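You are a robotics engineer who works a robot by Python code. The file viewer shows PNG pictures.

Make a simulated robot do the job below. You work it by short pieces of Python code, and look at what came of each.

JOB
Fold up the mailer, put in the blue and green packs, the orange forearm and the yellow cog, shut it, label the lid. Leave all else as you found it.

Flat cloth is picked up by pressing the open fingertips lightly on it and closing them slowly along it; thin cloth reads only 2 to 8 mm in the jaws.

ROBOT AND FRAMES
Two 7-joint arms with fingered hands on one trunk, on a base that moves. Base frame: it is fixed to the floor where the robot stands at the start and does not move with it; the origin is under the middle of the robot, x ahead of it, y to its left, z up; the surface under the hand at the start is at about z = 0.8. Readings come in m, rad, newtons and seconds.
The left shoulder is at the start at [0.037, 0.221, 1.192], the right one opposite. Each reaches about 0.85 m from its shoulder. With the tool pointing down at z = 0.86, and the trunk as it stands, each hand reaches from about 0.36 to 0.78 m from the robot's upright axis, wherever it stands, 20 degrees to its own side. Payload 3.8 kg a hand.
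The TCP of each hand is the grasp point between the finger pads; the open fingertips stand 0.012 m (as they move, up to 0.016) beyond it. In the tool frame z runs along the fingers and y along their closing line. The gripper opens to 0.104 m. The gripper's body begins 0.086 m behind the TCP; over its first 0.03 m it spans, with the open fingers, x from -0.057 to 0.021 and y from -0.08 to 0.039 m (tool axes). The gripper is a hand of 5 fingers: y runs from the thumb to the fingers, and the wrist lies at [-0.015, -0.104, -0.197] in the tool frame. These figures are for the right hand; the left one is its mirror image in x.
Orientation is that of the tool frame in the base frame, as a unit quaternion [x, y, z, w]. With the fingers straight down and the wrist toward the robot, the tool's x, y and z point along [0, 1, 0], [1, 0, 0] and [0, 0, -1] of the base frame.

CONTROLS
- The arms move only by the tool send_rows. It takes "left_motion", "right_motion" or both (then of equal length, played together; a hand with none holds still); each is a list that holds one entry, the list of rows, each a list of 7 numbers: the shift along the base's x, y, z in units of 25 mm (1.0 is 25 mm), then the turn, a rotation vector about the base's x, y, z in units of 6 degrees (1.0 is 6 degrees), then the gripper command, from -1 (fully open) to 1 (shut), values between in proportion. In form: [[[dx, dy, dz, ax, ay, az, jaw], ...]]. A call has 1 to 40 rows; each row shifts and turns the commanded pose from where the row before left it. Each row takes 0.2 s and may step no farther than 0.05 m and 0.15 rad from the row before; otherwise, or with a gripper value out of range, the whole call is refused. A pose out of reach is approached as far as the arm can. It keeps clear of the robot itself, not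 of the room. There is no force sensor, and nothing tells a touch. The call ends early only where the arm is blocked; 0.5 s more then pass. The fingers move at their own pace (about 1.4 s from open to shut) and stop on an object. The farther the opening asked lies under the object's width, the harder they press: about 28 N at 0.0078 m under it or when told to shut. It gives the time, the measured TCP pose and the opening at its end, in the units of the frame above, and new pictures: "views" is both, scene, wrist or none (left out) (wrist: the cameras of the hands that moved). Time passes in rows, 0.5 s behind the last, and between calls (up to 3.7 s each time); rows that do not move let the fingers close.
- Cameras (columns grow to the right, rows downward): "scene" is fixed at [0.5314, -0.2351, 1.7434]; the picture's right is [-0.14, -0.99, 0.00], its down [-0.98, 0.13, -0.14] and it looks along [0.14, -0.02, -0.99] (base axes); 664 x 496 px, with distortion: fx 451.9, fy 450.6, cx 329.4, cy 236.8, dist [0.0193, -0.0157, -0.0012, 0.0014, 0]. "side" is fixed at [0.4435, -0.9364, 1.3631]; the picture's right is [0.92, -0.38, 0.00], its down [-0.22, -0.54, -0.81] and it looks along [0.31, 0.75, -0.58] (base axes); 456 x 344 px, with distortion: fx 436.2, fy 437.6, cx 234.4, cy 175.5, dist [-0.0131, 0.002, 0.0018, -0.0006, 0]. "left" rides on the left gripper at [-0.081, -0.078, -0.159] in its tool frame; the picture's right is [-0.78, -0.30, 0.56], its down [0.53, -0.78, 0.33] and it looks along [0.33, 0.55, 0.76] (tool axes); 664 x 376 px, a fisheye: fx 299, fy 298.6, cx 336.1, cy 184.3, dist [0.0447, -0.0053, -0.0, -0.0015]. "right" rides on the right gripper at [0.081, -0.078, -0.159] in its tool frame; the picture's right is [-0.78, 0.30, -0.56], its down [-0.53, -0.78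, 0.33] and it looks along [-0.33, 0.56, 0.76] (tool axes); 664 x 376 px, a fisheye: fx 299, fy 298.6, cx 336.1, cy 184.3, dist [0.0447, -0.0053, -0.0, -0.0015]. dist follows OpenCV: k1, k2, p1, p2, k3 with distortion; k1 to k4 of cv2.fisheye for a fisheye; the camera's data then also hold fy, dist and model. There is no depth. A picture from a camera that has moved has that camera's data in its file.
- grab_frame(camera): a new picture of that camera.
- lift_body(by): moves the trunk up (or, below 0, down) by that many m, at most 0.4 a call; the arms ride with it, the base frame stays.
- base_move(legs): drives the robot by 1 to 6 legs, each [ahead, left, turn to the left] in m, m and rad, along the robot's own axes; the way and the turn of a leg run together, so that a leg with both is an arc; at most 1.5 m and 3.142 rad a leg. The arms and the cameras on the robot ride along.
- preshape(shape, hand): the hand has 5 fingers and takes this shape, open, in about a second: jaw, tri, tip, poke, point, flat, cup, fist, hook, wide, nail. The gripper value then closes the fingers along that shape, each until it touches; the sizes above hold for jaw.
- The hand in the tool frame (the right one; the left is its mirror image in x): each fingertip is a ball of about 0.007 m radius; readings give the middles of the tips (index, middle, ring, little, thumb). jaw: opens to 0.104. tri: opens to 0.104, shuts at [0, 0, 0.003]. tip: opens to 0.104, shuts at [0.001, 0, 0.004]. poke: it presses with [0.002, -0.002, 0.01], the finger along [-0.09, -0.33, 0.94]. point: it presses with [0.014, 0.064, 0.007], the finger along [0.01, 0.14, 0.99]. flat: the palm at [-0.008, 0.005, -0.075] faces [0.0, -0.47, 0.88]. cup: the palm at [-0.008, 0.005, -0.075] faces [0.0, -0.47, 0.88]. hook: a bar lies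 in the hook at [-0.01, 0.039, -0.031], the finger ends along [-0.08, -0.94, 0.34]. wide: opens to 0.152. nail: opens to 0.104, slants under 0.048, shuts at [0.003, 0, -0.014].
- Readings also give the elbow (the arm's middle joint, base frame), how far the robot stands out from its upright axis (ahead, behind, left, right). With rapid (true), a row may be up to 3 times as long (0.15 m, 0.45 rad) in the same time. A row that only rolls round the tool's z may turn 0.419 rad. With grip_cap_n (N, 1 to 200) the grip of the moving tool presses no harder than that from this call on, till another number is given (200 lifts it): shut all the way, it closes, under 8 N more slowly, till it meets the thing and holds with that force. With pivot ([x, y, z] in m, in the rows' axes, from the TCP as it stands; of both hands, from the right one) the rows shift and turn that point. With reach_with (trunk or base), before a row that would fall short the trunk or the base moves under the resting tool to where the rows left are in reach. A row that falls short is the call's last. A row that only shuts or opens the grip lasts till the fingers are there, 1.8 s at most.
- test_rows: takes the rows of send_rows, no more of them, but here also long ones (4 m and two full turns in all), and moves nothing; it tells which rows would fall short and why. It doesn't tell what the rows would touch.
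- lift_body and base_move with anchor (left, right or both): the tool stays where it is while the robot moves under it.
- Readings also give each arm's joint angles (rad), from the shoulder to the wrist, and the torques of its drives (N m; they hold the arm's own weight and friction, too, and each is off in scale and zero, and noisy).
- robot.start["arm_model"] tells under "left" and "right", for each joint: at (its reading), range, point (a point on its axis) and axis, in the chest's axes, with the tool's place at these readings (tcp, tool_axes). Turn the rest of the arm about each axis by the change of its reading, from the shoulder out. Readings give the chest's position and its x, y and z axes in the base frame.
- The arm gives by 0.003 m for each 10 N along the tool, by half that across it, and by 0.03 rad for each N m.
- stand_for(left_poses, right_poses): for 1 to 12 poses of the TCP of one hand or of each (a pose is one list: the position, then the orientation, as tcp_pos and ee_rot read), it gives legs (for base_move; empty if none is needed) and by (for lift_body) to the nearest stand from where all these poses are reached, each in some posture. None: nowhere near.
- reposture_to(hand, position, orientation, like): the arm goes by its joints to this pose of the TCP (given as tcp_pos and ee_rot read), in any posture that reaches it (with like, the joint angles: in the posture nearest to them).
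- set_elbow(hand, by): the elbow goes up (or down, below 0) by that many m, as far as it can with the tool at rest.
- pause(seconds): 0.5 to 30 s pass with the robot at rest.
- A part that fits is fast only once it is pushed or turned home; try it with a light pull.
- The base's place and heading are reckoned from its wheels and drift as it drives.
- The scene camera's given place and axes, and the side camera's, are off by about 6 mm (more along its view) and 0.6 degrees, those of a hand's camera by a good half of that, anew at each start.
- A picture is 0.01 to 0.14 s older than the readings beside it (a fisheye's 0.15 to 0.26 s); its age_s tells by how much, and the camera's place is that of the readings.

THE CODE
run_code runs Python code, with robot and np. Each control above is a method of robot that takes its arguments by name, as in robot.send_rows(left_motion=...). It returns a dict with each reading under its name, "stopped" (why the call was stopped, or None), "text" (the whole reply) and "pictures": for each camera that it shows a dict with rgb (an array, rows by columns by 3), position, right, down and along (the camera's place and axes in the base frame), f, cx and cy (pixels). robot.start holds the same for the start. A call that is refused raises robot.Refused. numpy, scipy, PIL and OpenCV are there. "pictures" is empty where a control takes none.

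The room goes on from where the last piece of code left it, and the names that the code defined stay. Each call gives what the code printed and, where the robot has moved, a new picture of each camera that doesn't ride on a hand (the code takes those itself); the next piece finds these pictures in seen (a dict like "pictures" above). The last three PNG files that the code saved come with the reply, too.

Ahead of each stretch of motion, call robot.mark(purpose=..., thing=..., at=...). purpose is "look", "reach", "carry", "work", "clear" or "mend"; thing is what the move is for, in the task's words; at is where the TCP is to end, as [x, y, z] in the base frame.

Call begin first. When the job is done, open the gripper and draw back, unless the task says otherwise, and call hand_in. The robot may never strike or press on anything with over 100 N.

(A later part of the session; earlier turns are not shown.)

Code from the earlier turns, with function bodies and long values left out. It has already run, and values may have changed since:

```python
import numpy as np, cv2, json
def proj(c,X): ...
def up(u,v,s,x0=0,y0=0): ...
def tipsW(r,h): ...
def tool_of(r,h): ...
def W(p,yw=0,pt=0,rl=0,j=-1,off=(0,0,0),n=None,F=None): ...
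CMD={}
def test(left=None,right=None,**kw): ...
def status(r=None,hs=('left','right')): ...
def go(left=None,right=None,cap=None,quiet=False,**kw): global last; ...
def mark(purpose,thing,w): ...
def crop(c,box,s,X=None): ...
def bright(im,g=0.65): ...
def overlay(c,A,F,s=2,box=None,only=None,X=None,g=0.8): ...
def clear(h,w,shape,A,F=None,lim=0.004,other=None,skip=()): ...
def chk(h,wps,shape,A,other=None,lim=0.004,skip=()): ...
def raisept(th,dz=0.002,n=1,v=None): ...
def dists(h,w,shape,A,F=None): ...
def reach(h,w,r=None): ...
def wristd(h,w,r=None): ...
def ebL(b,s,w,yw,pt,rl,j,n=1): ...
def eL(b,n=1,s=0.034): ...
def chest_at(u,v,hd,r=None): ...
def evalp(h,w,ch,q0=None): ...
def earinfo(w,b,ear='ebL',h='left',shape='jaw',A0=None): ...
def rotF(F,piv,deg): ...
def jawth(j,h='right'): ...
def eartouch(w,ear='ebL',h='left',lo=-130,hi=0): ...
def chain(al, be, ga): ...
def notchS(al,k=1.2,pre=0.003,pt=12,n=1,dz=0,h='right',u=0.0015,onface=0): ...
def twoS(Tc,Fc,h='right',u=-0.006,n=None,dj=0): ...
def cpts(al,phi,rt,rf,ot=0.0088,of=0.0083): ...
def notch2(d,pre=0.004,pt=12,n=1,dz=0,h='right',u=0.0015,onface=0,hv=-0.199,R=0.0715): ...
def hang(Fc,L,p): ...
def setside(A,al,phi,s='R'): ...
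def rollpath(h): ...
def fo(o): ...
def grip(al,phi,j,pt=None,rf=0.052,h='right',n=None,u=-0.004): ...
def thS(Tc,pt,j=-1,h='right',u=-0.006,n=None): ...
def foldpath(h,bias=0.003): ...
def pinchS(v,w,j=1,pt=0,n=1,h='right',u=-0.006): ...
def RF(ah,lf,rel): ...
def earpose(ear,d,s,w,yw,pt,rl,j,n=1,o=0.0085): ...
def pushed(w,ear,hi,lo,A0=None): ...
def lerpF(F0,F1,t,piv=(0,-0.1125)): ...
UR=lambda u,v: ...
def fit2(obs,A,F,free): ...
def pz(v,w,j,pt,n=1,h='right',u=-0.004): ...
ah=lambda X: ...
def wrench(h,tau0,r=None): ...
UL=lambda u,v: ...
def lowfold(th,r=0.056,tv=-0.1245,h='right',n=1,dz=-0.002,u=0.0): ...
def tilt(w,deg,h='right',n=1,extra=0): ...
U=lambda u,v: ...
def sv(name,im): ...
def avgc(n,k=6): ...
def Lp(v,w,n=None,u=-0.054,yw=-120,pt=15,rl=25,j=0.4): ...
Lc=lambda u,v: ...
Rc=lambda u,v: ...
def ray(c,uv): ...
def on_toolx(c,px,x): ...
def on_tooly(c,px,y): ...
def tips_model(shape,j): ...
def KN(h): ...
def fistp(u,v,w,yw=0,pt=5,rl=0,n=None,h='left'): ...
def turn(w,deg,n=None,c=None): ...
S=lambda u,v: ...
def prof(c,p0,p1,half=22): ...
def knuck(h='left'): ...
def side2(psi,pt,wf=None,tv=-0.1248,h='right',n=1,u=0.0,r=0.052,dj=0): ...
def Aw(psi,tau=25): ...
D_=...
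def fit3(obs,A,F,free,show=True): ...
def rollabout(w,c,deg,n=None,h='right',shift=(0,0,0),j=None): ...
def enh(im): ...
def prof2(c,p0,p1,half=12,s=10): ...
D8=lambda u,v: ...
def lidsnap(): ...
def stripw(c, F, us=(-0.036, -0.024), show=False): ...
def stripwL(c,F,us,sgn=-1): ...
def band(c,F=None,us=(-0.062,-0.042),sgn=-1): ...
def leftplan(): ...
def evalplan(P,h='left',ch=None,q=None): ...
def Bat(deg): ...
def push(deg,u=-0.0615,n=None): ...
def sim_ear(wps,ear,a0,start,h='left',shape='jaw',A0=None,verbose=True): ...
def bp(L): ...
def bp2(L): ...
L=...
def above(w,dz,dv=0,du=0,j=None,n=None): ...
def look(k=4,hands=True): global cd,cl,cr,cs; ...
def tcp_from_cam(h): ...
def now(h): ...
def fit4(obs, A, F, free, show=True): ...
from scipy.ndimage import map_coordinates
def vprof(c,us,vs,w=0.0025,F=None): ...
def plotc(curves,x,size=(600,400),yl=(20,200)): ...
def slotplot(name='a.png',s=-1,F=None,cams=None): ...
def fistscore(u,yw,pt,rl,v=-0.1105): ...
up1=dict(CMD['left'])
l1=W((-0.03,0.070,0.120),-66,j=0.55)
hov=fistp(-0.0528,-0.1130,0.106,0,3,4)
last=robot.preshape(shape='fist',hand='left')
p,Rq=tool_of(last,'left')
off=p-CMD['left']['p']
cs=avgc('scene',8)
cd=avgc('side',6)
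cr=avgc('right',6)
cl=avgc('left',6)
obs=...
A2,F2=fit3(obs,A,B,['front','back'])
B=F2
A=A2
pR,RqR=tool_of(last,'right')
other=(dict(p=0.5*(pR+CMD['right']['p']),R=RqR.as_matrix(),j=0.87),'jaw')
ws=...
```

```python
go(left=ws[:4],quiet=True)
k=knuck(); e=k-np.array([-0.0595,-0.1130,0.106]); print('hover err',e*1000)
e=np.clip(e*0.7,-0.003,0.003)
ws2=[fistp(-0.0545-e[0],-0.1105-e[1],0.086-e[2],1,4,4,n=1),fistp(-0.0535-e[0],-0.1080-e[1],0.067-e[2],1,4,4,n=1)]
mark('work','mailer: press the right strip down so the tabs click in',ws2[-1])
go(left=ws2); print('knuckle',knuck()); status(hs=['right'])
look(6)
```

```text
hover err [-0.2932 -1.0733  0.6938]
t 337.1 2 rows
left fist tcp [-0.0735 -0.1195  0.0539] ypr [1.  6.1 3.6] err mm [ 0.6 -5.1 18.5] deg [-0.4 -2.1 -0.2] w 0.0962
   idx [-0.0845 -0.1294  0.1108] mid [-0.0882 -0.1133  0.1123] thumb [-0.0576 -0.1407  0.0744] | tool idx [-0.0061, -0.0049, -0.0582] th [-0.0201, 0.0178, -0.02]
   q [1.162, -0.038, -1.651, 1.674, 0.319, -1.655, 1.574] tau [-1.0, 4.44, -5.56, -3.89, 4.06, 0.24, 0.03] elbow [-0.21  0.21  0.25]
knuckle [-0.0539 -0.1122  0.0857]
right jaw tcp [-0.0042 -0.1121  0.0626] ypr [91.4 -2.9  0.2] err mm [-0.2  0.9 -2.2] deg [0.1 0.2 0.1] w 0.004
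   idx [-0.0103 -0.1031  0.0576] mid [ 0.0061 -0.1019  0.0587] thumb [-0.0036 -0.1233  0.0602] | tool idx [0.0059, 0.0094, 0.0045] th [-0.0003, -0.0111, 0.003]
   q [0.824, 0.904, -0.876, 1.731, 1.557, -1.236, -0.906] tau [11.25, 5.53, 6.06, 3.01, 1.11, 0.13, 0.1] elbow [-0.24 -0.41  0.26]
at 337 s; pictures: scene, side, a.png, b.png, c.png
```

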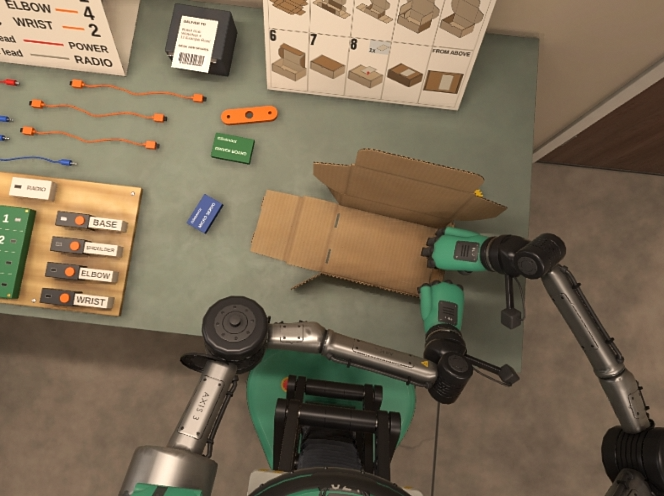

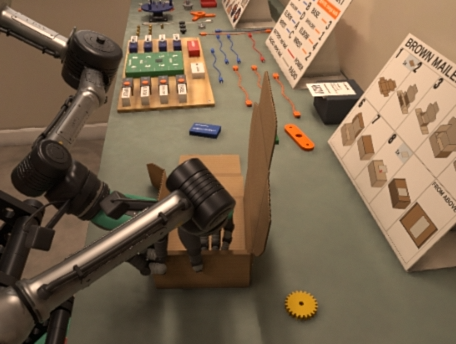

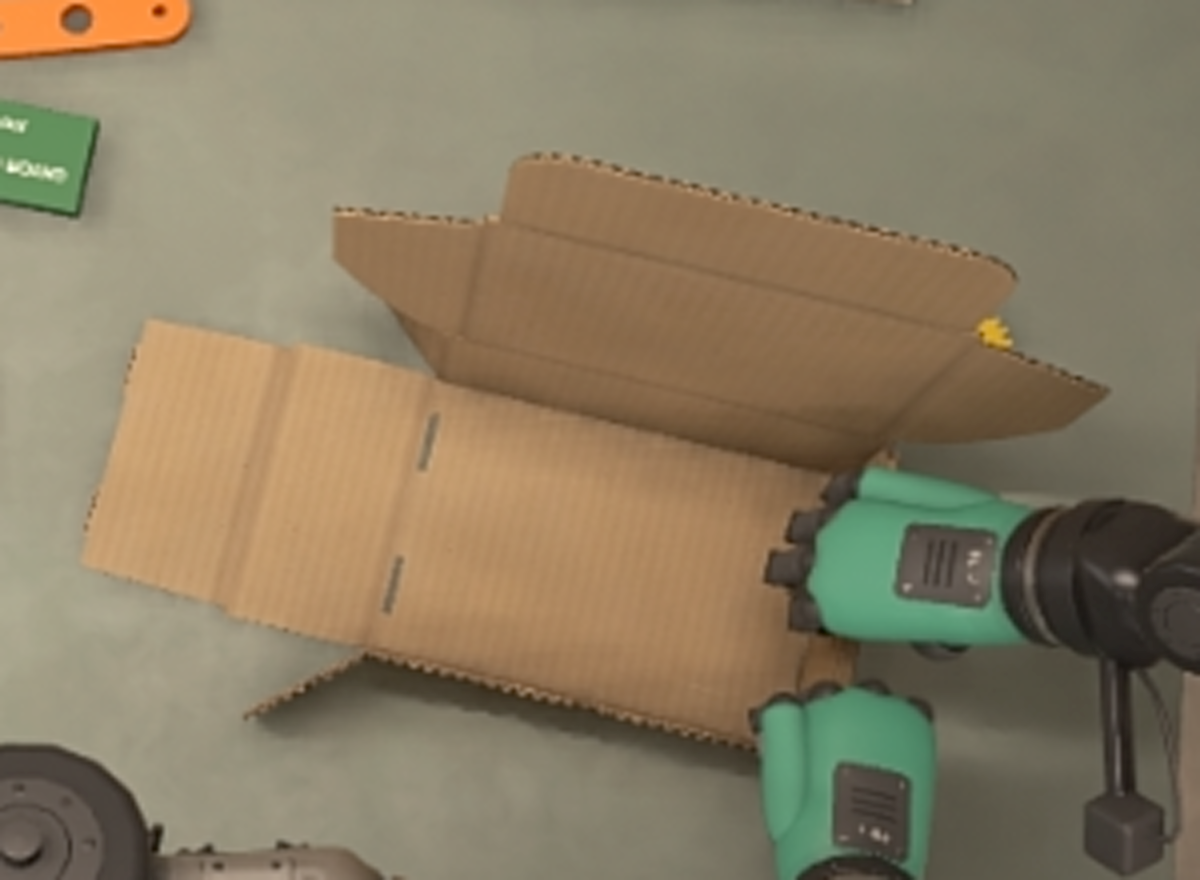

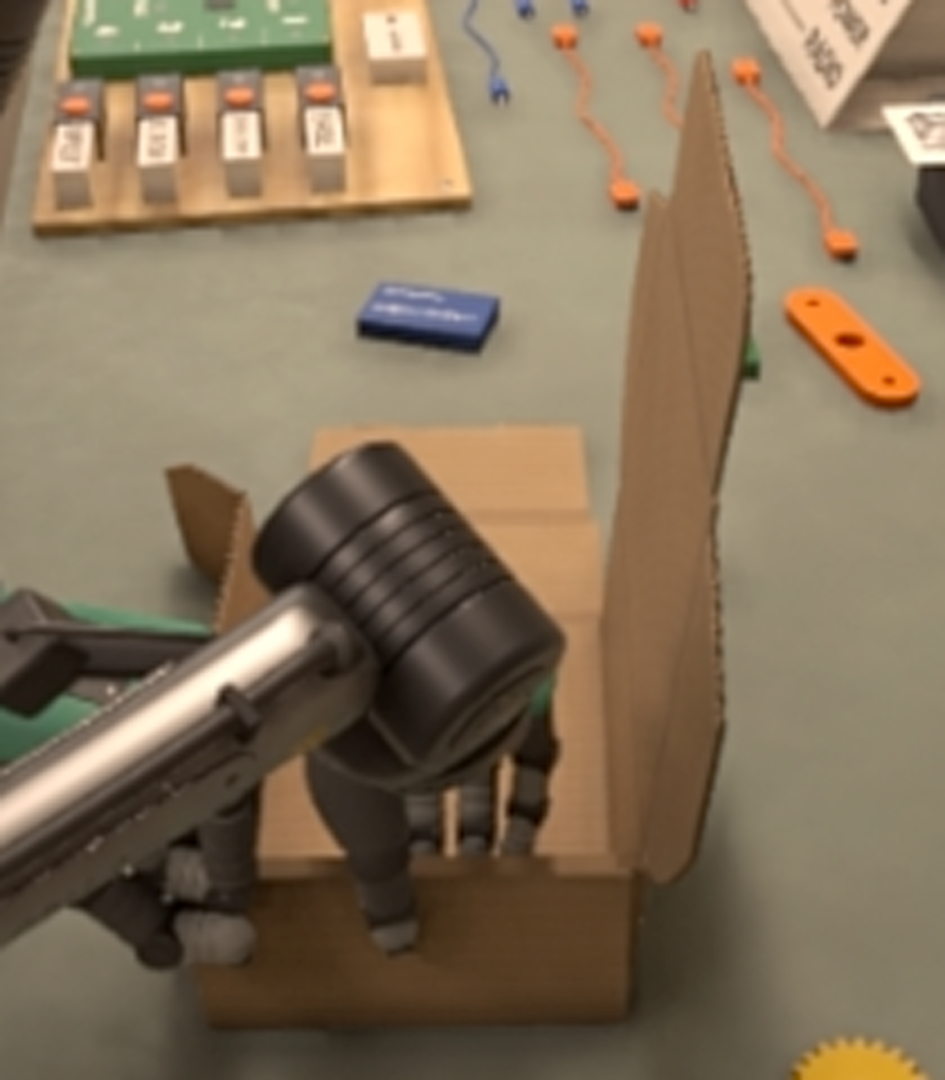

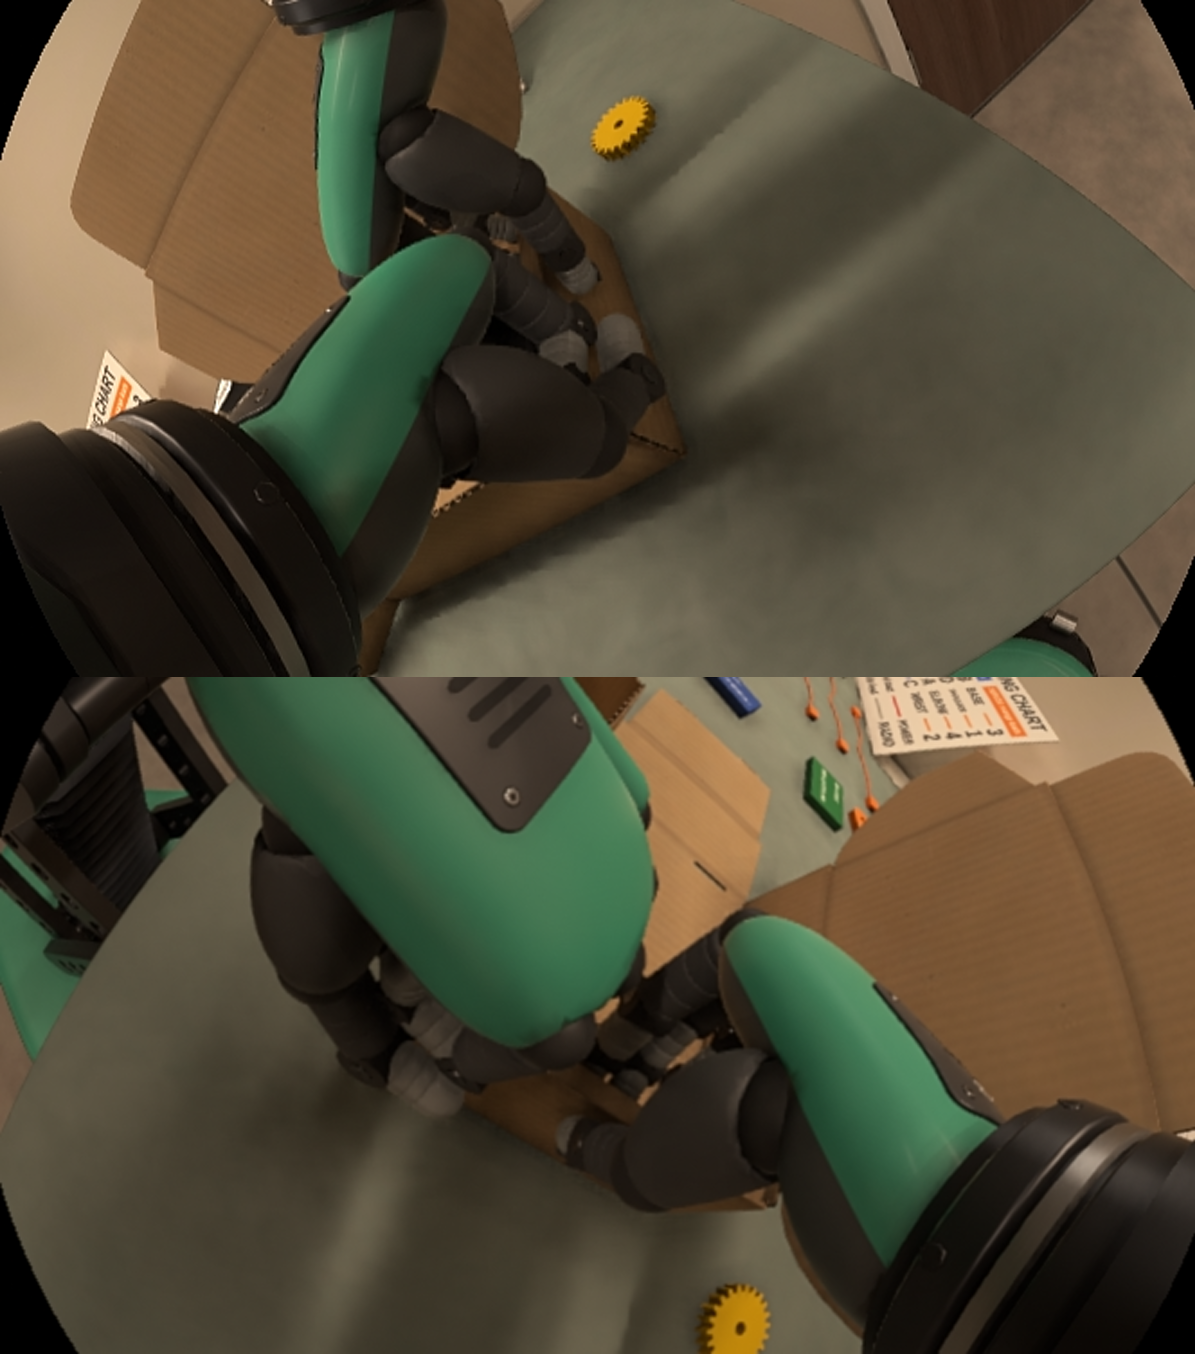

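```python
cs=avgc('scene',16); cd=avgc('side',16)
obs=[(cs,'front',(-0.149,0.1125),S(365,654)),(cs,'iL',(0.068,0.2705),S(147,320)),(cs,'iL',(-0.068,0.2705),S(82,563)),(cs,'oL',(0.0755,0.191),S(298,344)),(cs,'base',(-0.0395,0.109),S(393,585)),(cs,'base',(0.0395,0.109),S(428,442)),
(cs,'tuck',(0.293,0.1),S(499,221)),(cs,'dR',(0.2645,-0.17),S(1110,390)),(cs,'dL',(0.2645,0.17),S(333,210)),(cd,'oR',(0.0755,-0.1165),D_(627,1020)),(cd,'oR',(-0.0755,-0.1165),D_(210,1027)),(cd,'oR',(0.0755,-0.191),D_(639,874))]
A2,F2=fit3(obs,A,B,['front','back','oR']); print(B.b(np.r_[F2.cen,0.799]))
vs=np.arange(0.097,0.125,0.0002)
p=vprof(cs,(-0.040,-0.030),-vs,F=F2); q=vprof(cs,(-0.049,-0.030),vs,F=F2)
sv('a.png',plotc([(p[:,0],(255,0,0)),(q[:,0],(255,160,160)),(p[:,2],(0,0,255)),(q[:,2],(160,160,255))],vs*1000))
sv('b.png',bright(crop(cd,(140,230,260,295),10),0.7)); sv('c.png',bright(crop(cs,(410,210,470,310),11),0.7))
```

```text
cen [ 0.6197 -0.3616] yaw -21.27 {'front': 82.9, 'back': 83.9, 'oR': 90.0} res [ 0.5  0.1  0.5  0.   0.3  0.5 -0.4 -0.7  0.5 -0.1  0.5 -0.3 -1.  -0.3 -0.4  0.1 -0.3 -0.2  0.5  0.2 -0.1  0.  -1.1  0.1]
[ 0.0008 -0.0001  0.    ]
at 337 s; pictures: a.png, b.png, c.png
```

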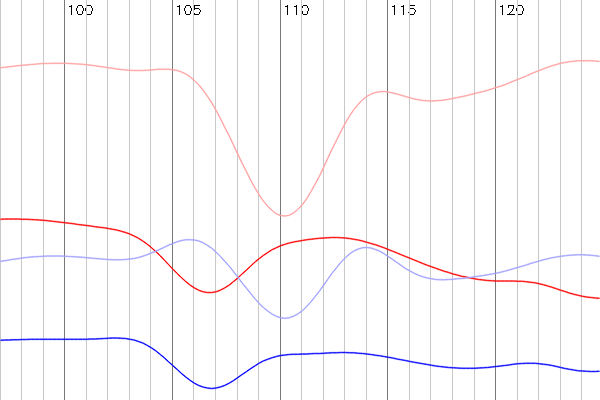

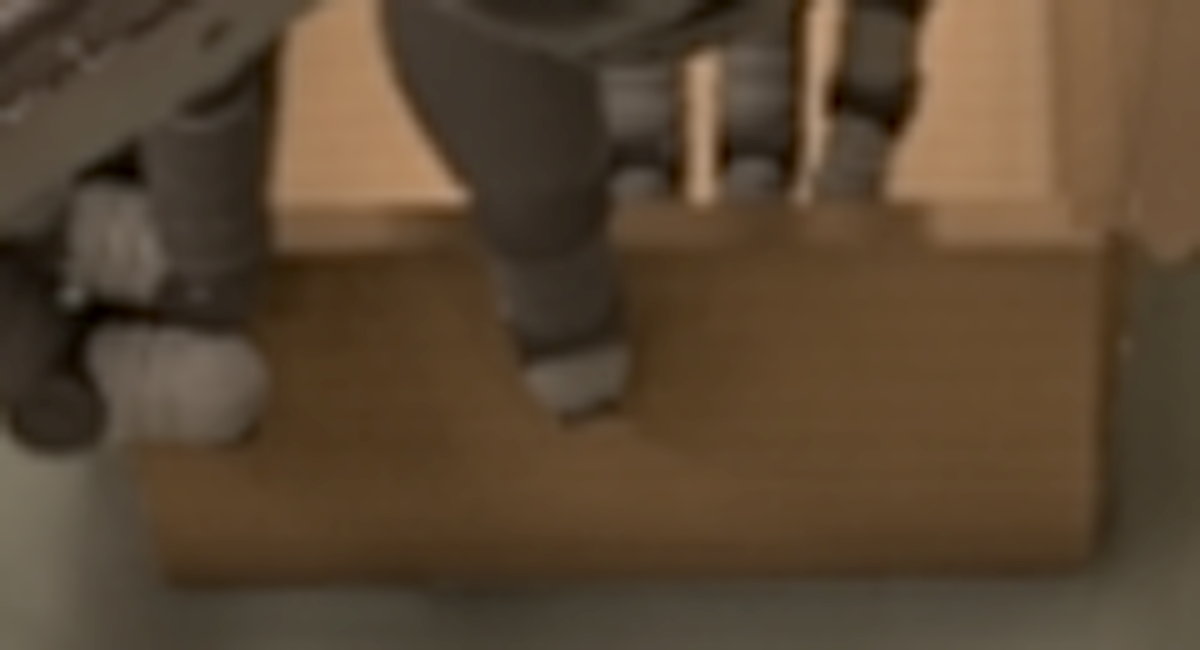

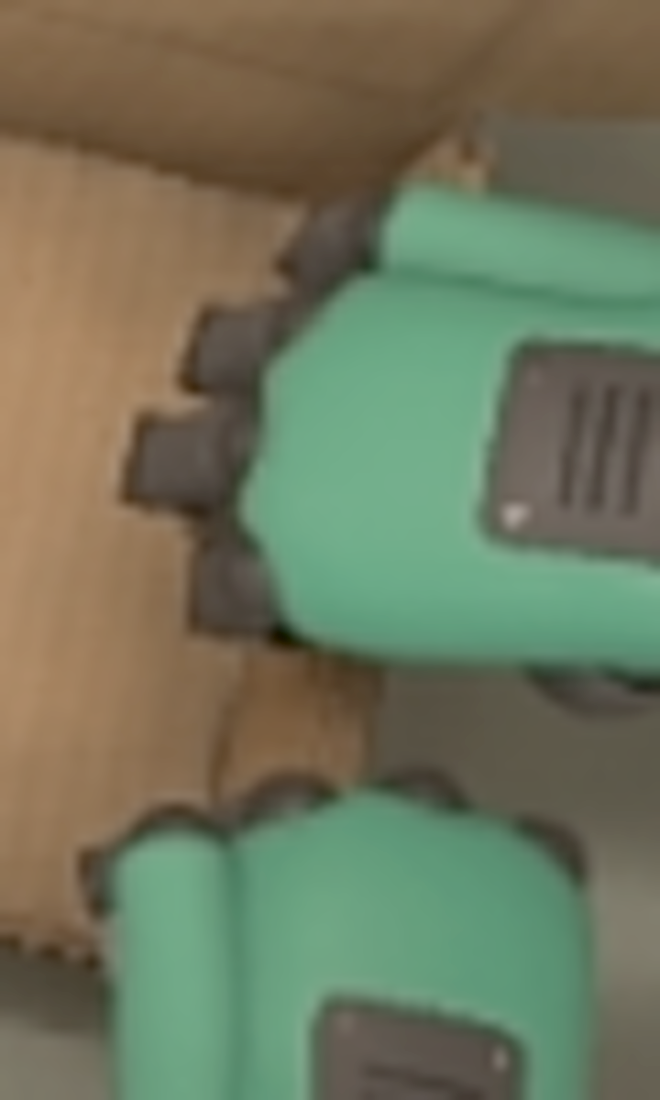

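```python
B=F2; A=A2
def bandS(c,us=(0.048,0.064),F=None,s=-1,show=True):
    # profile across the strip as seen from the side camera, in mm perpendicular to the line of sight
    F=F or B; P0=np.array([np.mean(us),s*0.1165,0.0757]); d=F.b(c['position'])-P0; d[0]=0; d/=np.linalg.norm(d); nrm=np.array([0,d[2],-d[1]])*(1 if d[1]<0 else -1); nrm=nrm if nrm[2]>0 else -nrm
    ts=np.arange(-0.008,0.016,0.0001); U,Tt=np.meshgrid(np.linspace(*us,21),ts); X=np.stack([U.ravel(),P0[1]+Tt.ravel()*nrm[1],P0[2]+Tt.ravel()*nrm[2]],1); uv=proj(c,F.w(X))
    pr=np.stack([map_coordinates(c['rgb'][:,:,k].astype(float),[uv[:,1],uv[:,0]],order=3).reshape(U.shape).mean(1) for k in range(3)],1)
    return ts*1000,pr
PRO={}
PRO['pressed']=bandS(cd); PRO['pressed2']=bandS(cd,(-0.038,-0.026)); IMS={'pressed':(cs,cd)}
hov=fistp(-0.0560,-0.1065,0.097,1,4,-8,n=3)
go(left=[hov]); print('knuckle',knuck()); status(hs=['right'])
cs=avgc('scene',12); cd=avgc('side',16); PRO['free']=bandS(cd); PRO['free2']=bandS(cd,(-0.038,-0.026)); IMS['free']=(cs,cd)
x=PRO['free'][0]
sv('a.png',np.hstack([plotc([(PRO['pressed'][1][:,0],(255,0,0)),(PRO['free'][1][:,0],(0,0,255))],x,yl=(40,220)),plotc([(PRO['pressed2'][1][:,0],(255,0,0)),(PRO['free2'][1][:,0],(0,0,255))],x,yl=(40,220))]))
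sv('b.png',bright(crop(cd,(140,230,260,295),10),0.7)); sv('c.png',bright(crop(cs,(230,110,530,330),4),0.8))
```

```text
t 338.2 3 rows
left fist tcp [-0.0775 -0.1228  0.0676] ypr [ 0.9  4.1 -8.2] err mm [-0.8 -2.8 -0.4] deg [-0.2 -0.1 -0.1] w 0.0962
   idx [-0.0866 -0.1208  0.1256] mid [-0.0891 -0.1064  0.1214] thumb [-0.0609 -0.1395  0.0915] | tool idx [-0.0061, -0.0049, -0.0582] th [-0.0201, 0.0178, -0.02]
   q [1.124, 0.084, -1.58, 1.815, 0.311, -1.546, 1.644] tau [11.67, -1.96, 6.45, 1.87, -0.83, 0.05, 0.1] elbow [-0.22  0.24  0.24]
knuckle [-0.0569 -0.1093  0.0966]
right jaw tcp [-0.0052 -0.1122  0.0619] ypr [91.6 -2.8  0.2] err mm [-0.7  0.7 -2.9] deg [0.2 0.2 0.1] w 0.0053
   idx [-0.0116 -0.1023  0.0577] mid [ 0.005 -0.102  0.058] thumb [-0.0056 -0.1227  0.0594] | tool idx [0.0061, 0.0103, 0.0037] th [0.0006, -0.0104, 0.003]
   q [0.826, 0.906, -0.874, 1.738, 1.559, -1.237, -0.902] tau [11.2, 5.37, 6.54, 1.96, 0.5, 0.52, 0.0] elbow [-0.24 -0.42  0.26]
at 338 s; pictures: scene, side, a.png, b.png, c.png
```

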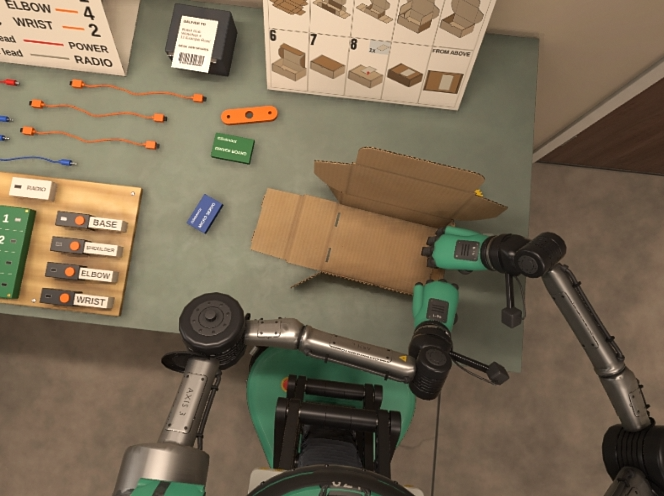

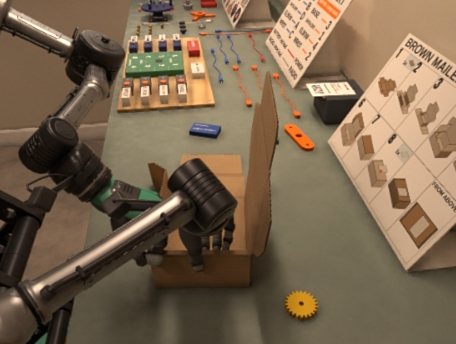

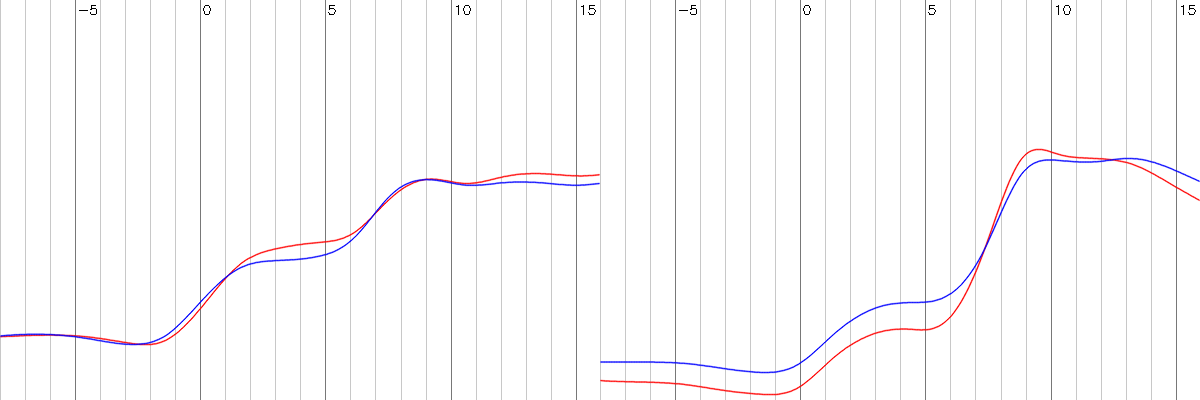

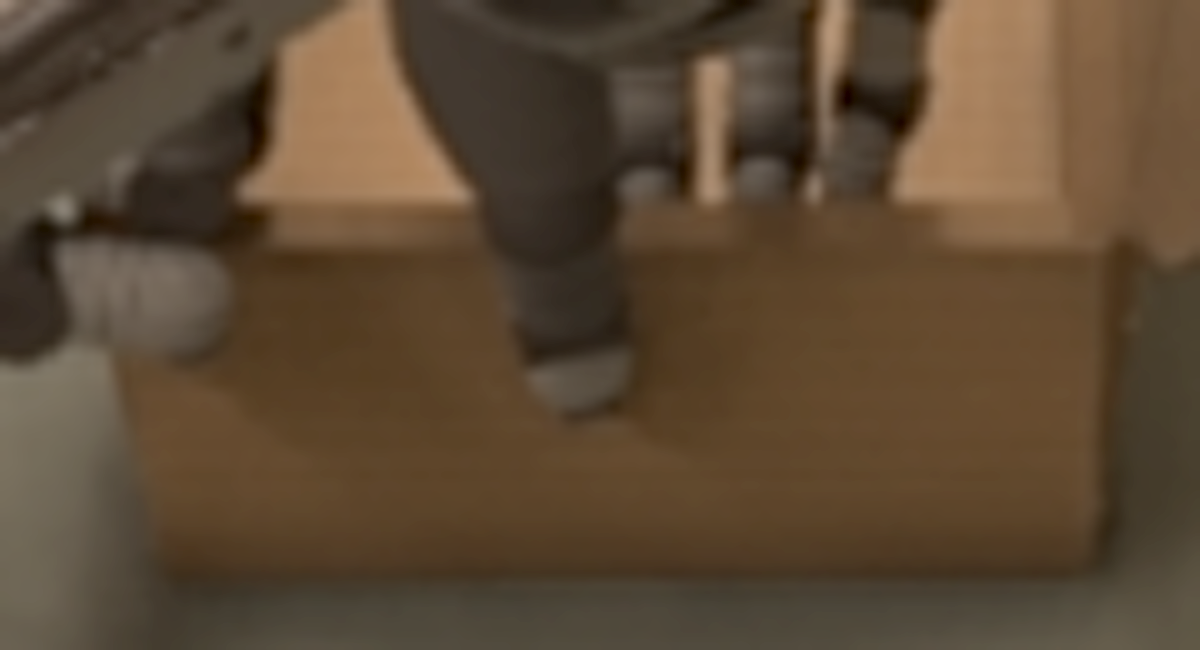

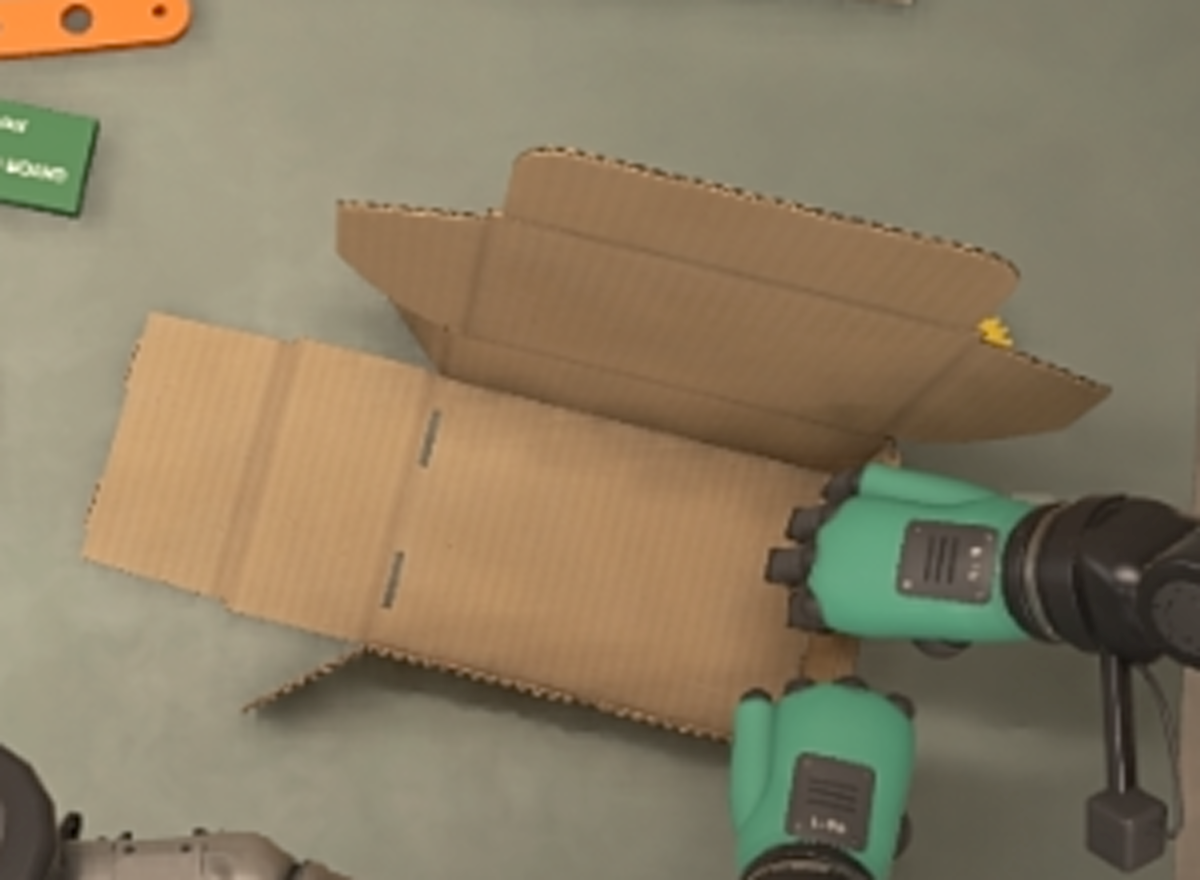

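```python
w=fistp(-0.0545,-0.1015,0.068,1,4,-8,n=2)
go(left=[fistp(-0.0555,-0.1055,0.088,1,4,-8,n=1),w]); print('knuckle',knuck()); status(hs=['right'])
cs=avgc('scene',12); cd=avgc('side',16); PRO['p3']=bandS(cd); PRO['p32']=bandS(cd,(-0.038,-0.026)); IMS['p3']=(cs,cd)
sv('a.png',np.hstack([plotc([(PRO['p3'][1][:,0],(255,0,0)),(PRO['free'][1][:,0],(0,0,255))],x,yl=(40,220)),plotc([(PRO['p32'][1][:,0],(255,0,0)),(PRO['free2'][1][:,0],(0,0,255))],x,yl=(40,220))]))
sv('b.png',bright(crop(cd,(140,230,260,295),10),0.7)); sv('c.png',bright(crop(cs,(230,110,530,330),4),0.8))
```

```text
t 339.3 3 rows
left fist tcp [-0.0759 -0.1166  0.049 ] ypr [ 0.8  5.  -8.3] err mm [-0.7 -1.6 10. ] deg [-0.3 -1.  -0.1] w 0.0962
   idx [-0.0858 -0.1144  0.1068] mid [-0.0884 -0.0999  0.1054] thumb [-0.0596 -0.1332  0.0732] | tool idx [-0.0061, -0.0049, -0.0582] th [-0.0201, 0.0178, -0.02]
   q [1.093, 0.103, -1.606, 1.794, 0.26, -1.497, 1.653] tau [5.37, 0.97, -0.05, -0.73, 1.68, -0.41, -0.15] elbow [-0.22  0.25  0.23]
knuckle [-0.0556 -0.1029  0.0783]
right jaw tcp [-0.0057 -0.1122  0.0618] ypr [91.6 -2.8  0.2] err mm [-1.1  0.7 -3. ] deg [0.2 0.2 0.1] w 0.0054
   idx [-0.012  -0.1023  0.0576] mid [ 0.0052 -0.1031  0.0588] thumb [-0.006  -0.1228  0.0593] | tool idx [0.0061, 0.0103, 0.0037] th [0.0006, -0.0104, 0.003]
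   q [0.824, 0.906, -0.874, 1.735, 1.559, -1.237, -0.906] tau [11.67, 4.27, 6.24, 2.67, 0.98, 0.38, 0.06] elbow [-0.24 -0.41  0.26]
at 339 s; pictures: scene, side, a.png, b.png, c.png
```

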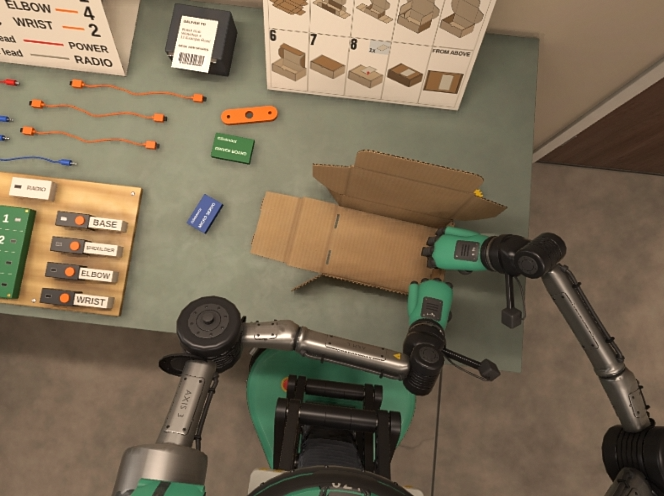

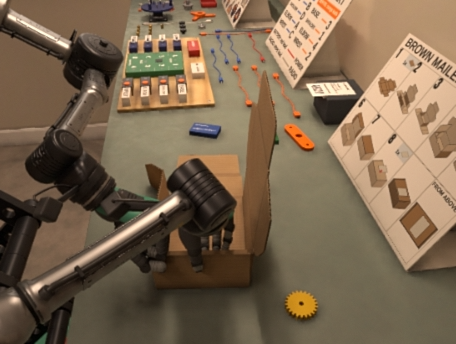

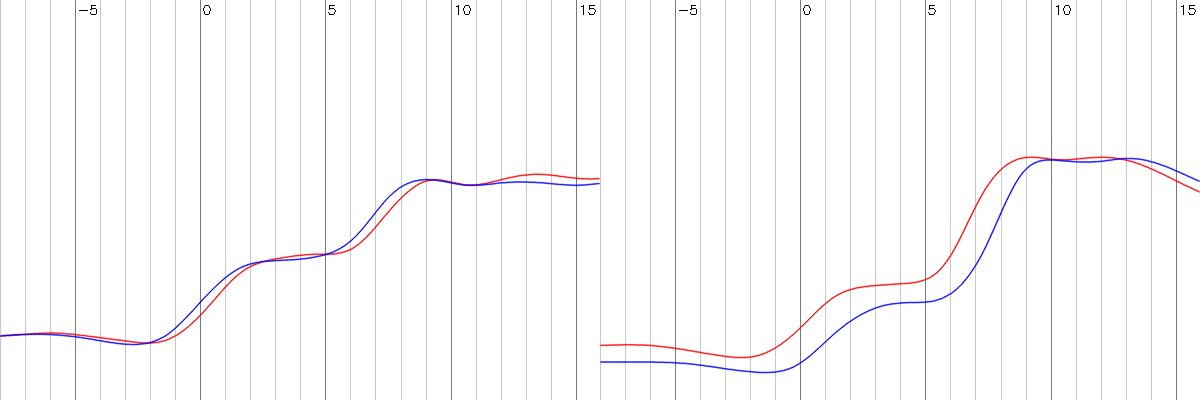

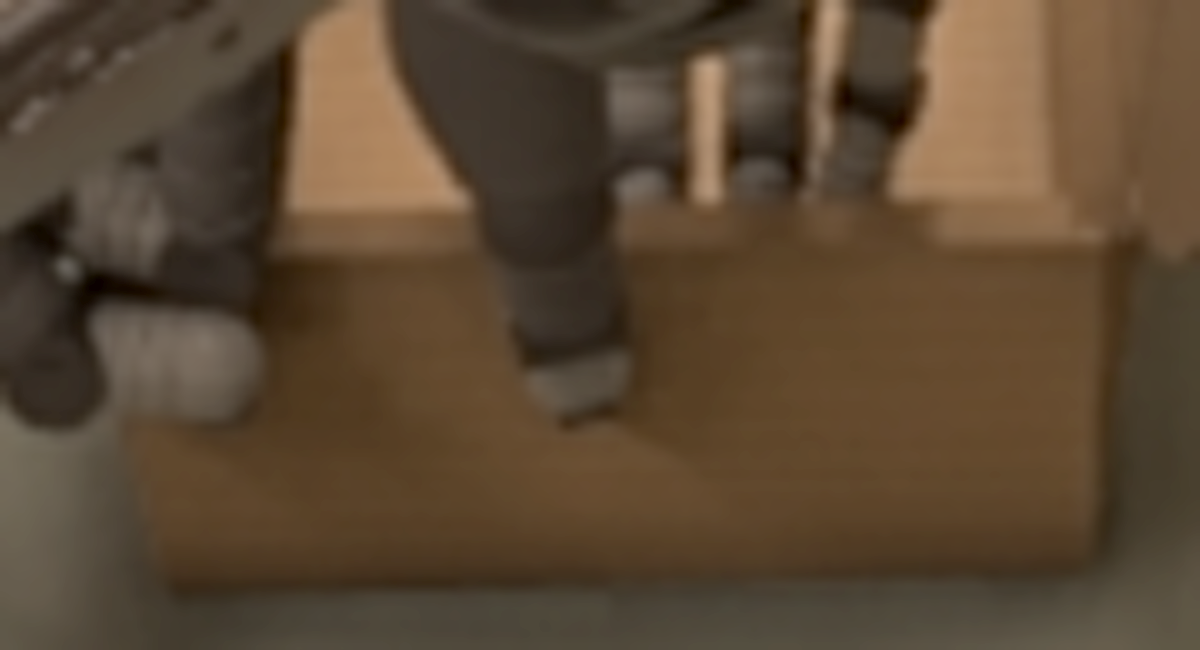

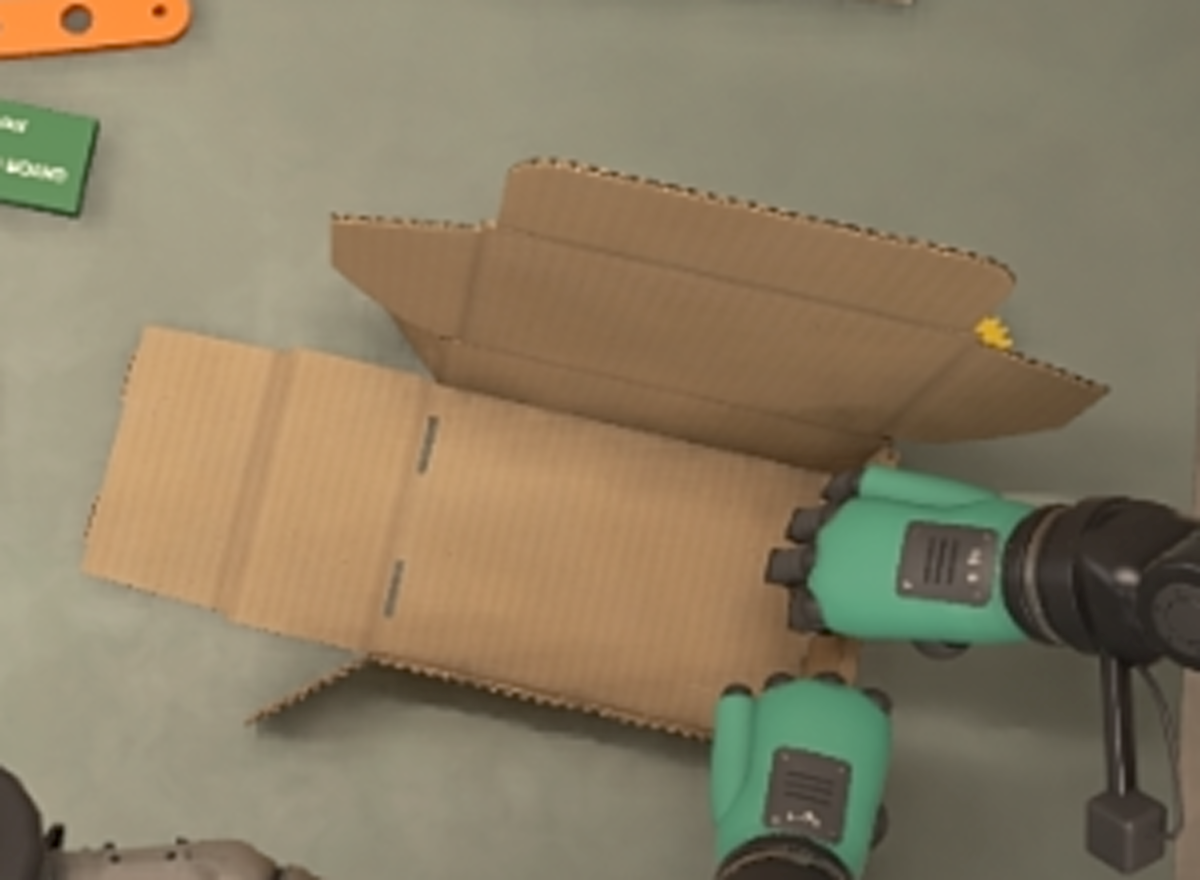

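```python
hov=fistp(-0.0560,-0.1050,0.094,1,4,-6,n=2)
wR=dict(CMD['right'],n=2); wR2=dict(wR,j=0.6,n=3); wR2['p']=wR2['p']+B.R@np.array([0,-0.001,0.001])
mark('clear','mailer: let the right wall go to see that it holds',hov)
go([hov],[wR,wR2]); print('knuckle',knuck())
cs=avgc('scene',12); cd=avgc('side',16); PRO['f3']=bandS(cd); PRO['f32']=bandS(cd,(-0.038,-0.026)); IMS['f3']=(cs,cd)
sv('a.png',np.hstack([plotc([(PRO['f3'][1][:,0],(255,0,0)),(PRO['free'][1][:,0],(0,0,255))],x,yl=(40,220)),plotc([(PRO['f32'][1][:,0],(255,0,0)),(PRO['free2'][1][:,0],(0,0,255))],x,yl=(40,220))]))
sv('b.png',bright(crop(cd,(140,230,260,295),10),0.7)); sv('c.png',bright(crop(cs,(230,110,530,330),4),0.8))
```

```text
t 341.9 5 rows
left fist tcp [-0.0787 -0.1206  0.0635] ypr [ 1.   3.9 -6.2] err mm [-2.  -3.1 -1.1] deg [-0.2  0.1 -0. ] w 0.0962
   idx [-0.0891 -0.1201  0.121 ] mid [-0.0897 -0.1058  0.1196] thumb [-0.062  -0.138   0.0867] | tool idx [-0.0055, -0.0065, -0.0578] th [-0.0201, 0.0178, -0.02]
   q [1.114, 0.066, -1.576, 1.794, 0.305, -1.569, 1.616] tau [12.07, -2.26, 6.55, 2.22, -0.92, -0.05, 0.1] elbow [-0.22  0.24  0.24]
right jaw tcp [-0.0051 -0.1132  0.0645] ypr [91.6 -2.8  0.2] err mm [-0.5  0.7 -1.3] deg [0.2 0.2 0.1] w 0.0182
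   idx [-0.012  -0.0958  0.0586] mid [ 0.0062 -0.096   0.0598] thumb [-0.0048 -0.1311  0.0626] | tool idx [0.0064, 0.0179, 0.005] th [0.0002, -0.0178, 0.0028]
   q [0.824, 0.915, -0.871, 1.747, 1.564, -1.239, -0.901] tau [10.87, 6.54, 6.48, 2.39, 0.54, 0.51, -0.01] elbow [-0.24 -0.42  0.26]
knuckle [-0.0579 -0.108   0.0928]
at 342 s; pictures: scene, side, a.png, b.png, c.png
```

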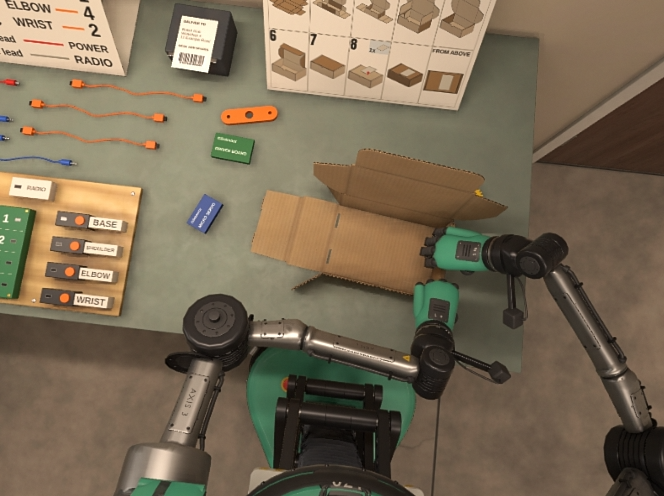

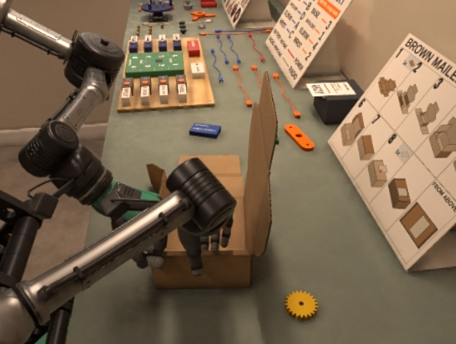

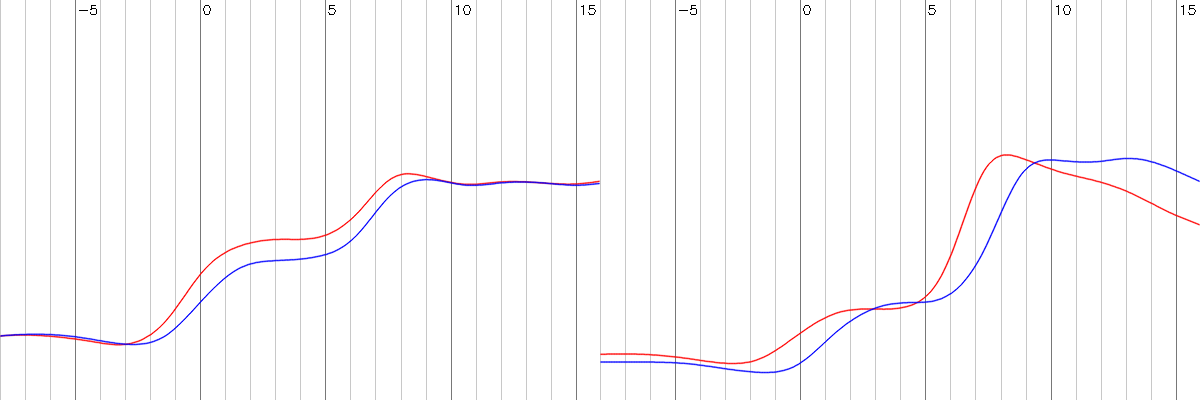

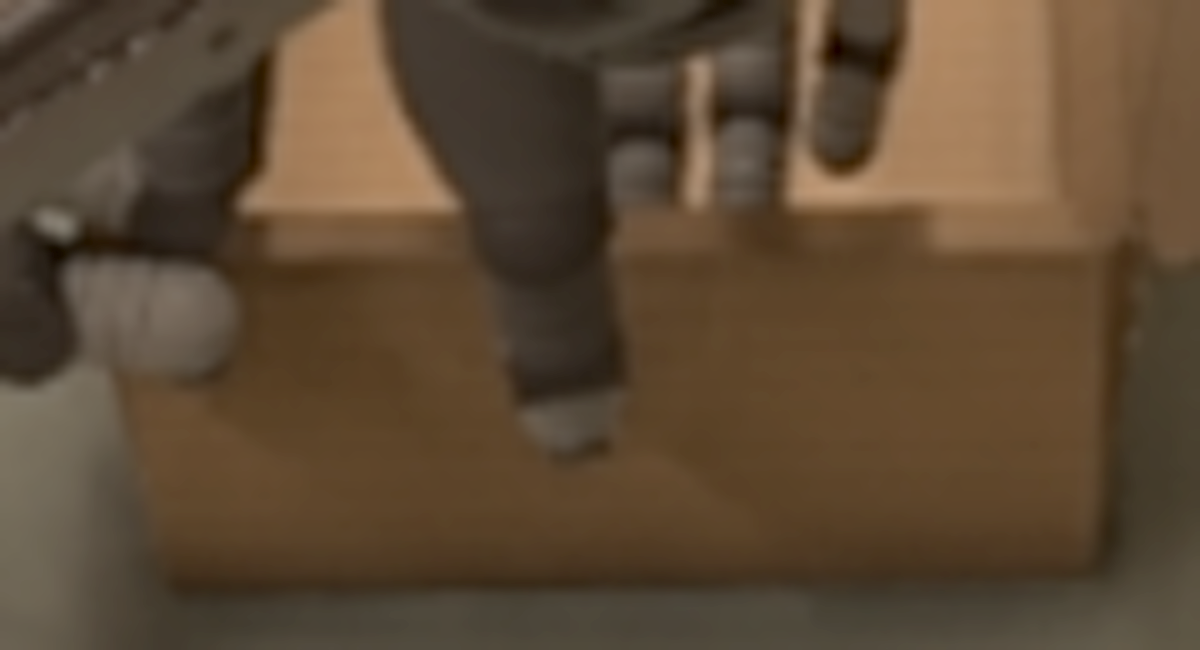

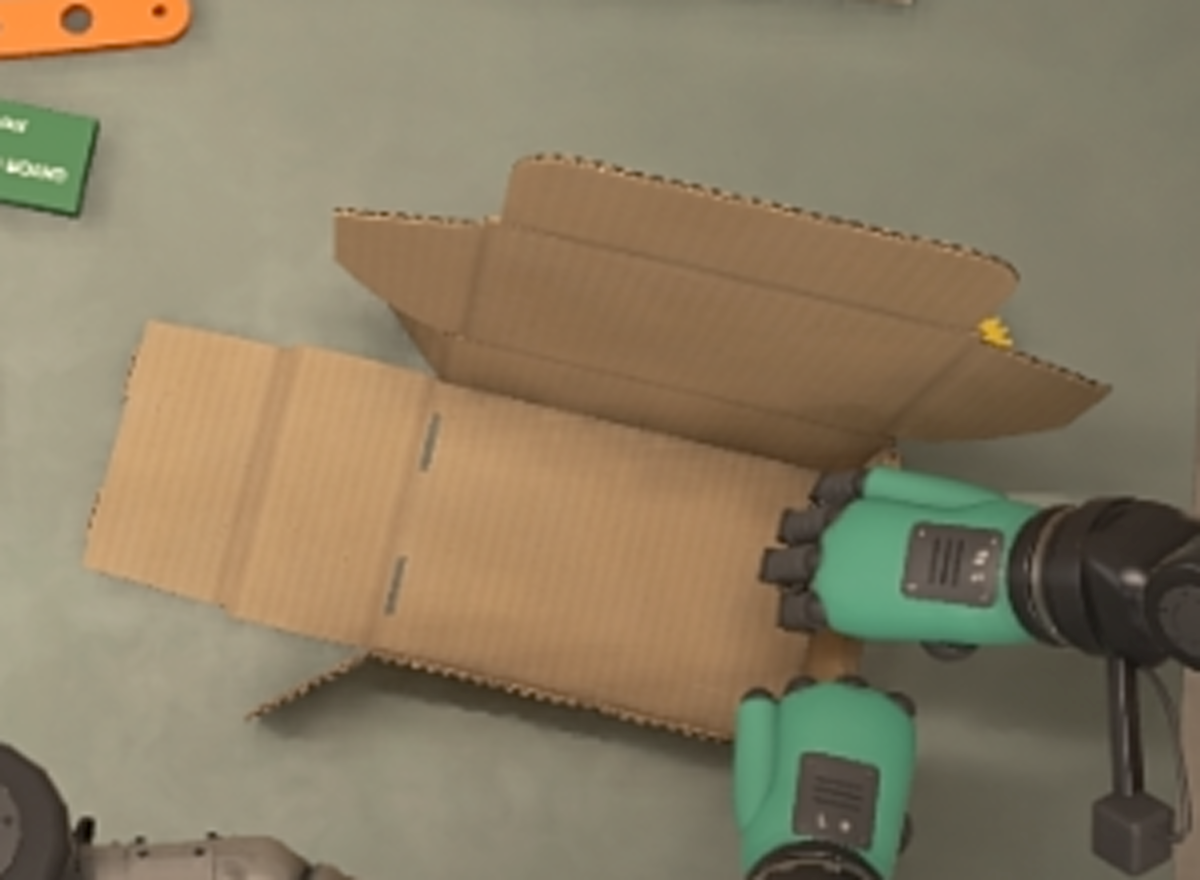

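```python
obs=[(cs,'front',(-0.149,0.1125),S(368,654)),(cs,'iL',(0.068,0.2705),S(150,321)),(cs,'iL',(-0.068,0.2705),S(85,565)),(cs,'oL',(0.0755,0.191),S(301,345)),(cs,'base',(-0.0395,0.109),S(395,586)),(cs,'base',(0.0395,0.109),S(431,442)),
(cs,'tuck',(0.293,0.1),S(502,221)),(cs,'dR',(0.2645,-0.17),S(1112,387)),(cs,'dL',(0.2645,0.17),S(334,210)),(cd,'oR',(0.0755,-0.1165),D8(1101,575) if False else up(1101,575,10,140,230)),(cd,'oR',(-0.0755,-0.1165),up(170,586,10,140,230)),(cd,'oR',(0.0755,-0.191),up(1112,252,10,140,230))]
A2,F2=fit3(obs,A,B,['front','back','oR']); print(B.b(np.r_[F2.cen,0.799]))
print(L)
```

```text
cen [ 0.6192 -0.3628] yaw -21.17 {'front': 83.4, 'back': 83.7, 'oR': 89.5} res [ 0.5  0.1  0.2  0.1  0.2  0.3 -0.7 -0.7  0.6 -0.2  0.3 -0.1 -1.  -0.4 -0.2  0.4  0.1 -0.2 -0.  -0.  -0.4  0.4 -0.   0. ]
[-0.     -0.0012  0.    ]
[(0.152, 0.168, 0.034, -71, 35, 0.3), (0.134, 0.158, 0.033, -71, 35, 0.3), (0.114, 0.17, 0.033, -71, 38, 0.3), (0.092, 0.178, 0.034, -73, 43, 0.4), (0.064, 0.174, 0.036, -75, 45, 0.55), (0.039, 0.157, 0.037, -79, 45, 0.7), (0.018, 0.133, 0.037, -84, 45, 0.75), (0.004, 0.108, 0.037, -88, 45, 0.75), (0.003, 0.082, 0.037, -90, 45, 0.75), (0.013, 0.056, 0.037, -92, 45, 0.75)]
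at 342 s; pictures: none, as the robot has not moved
```

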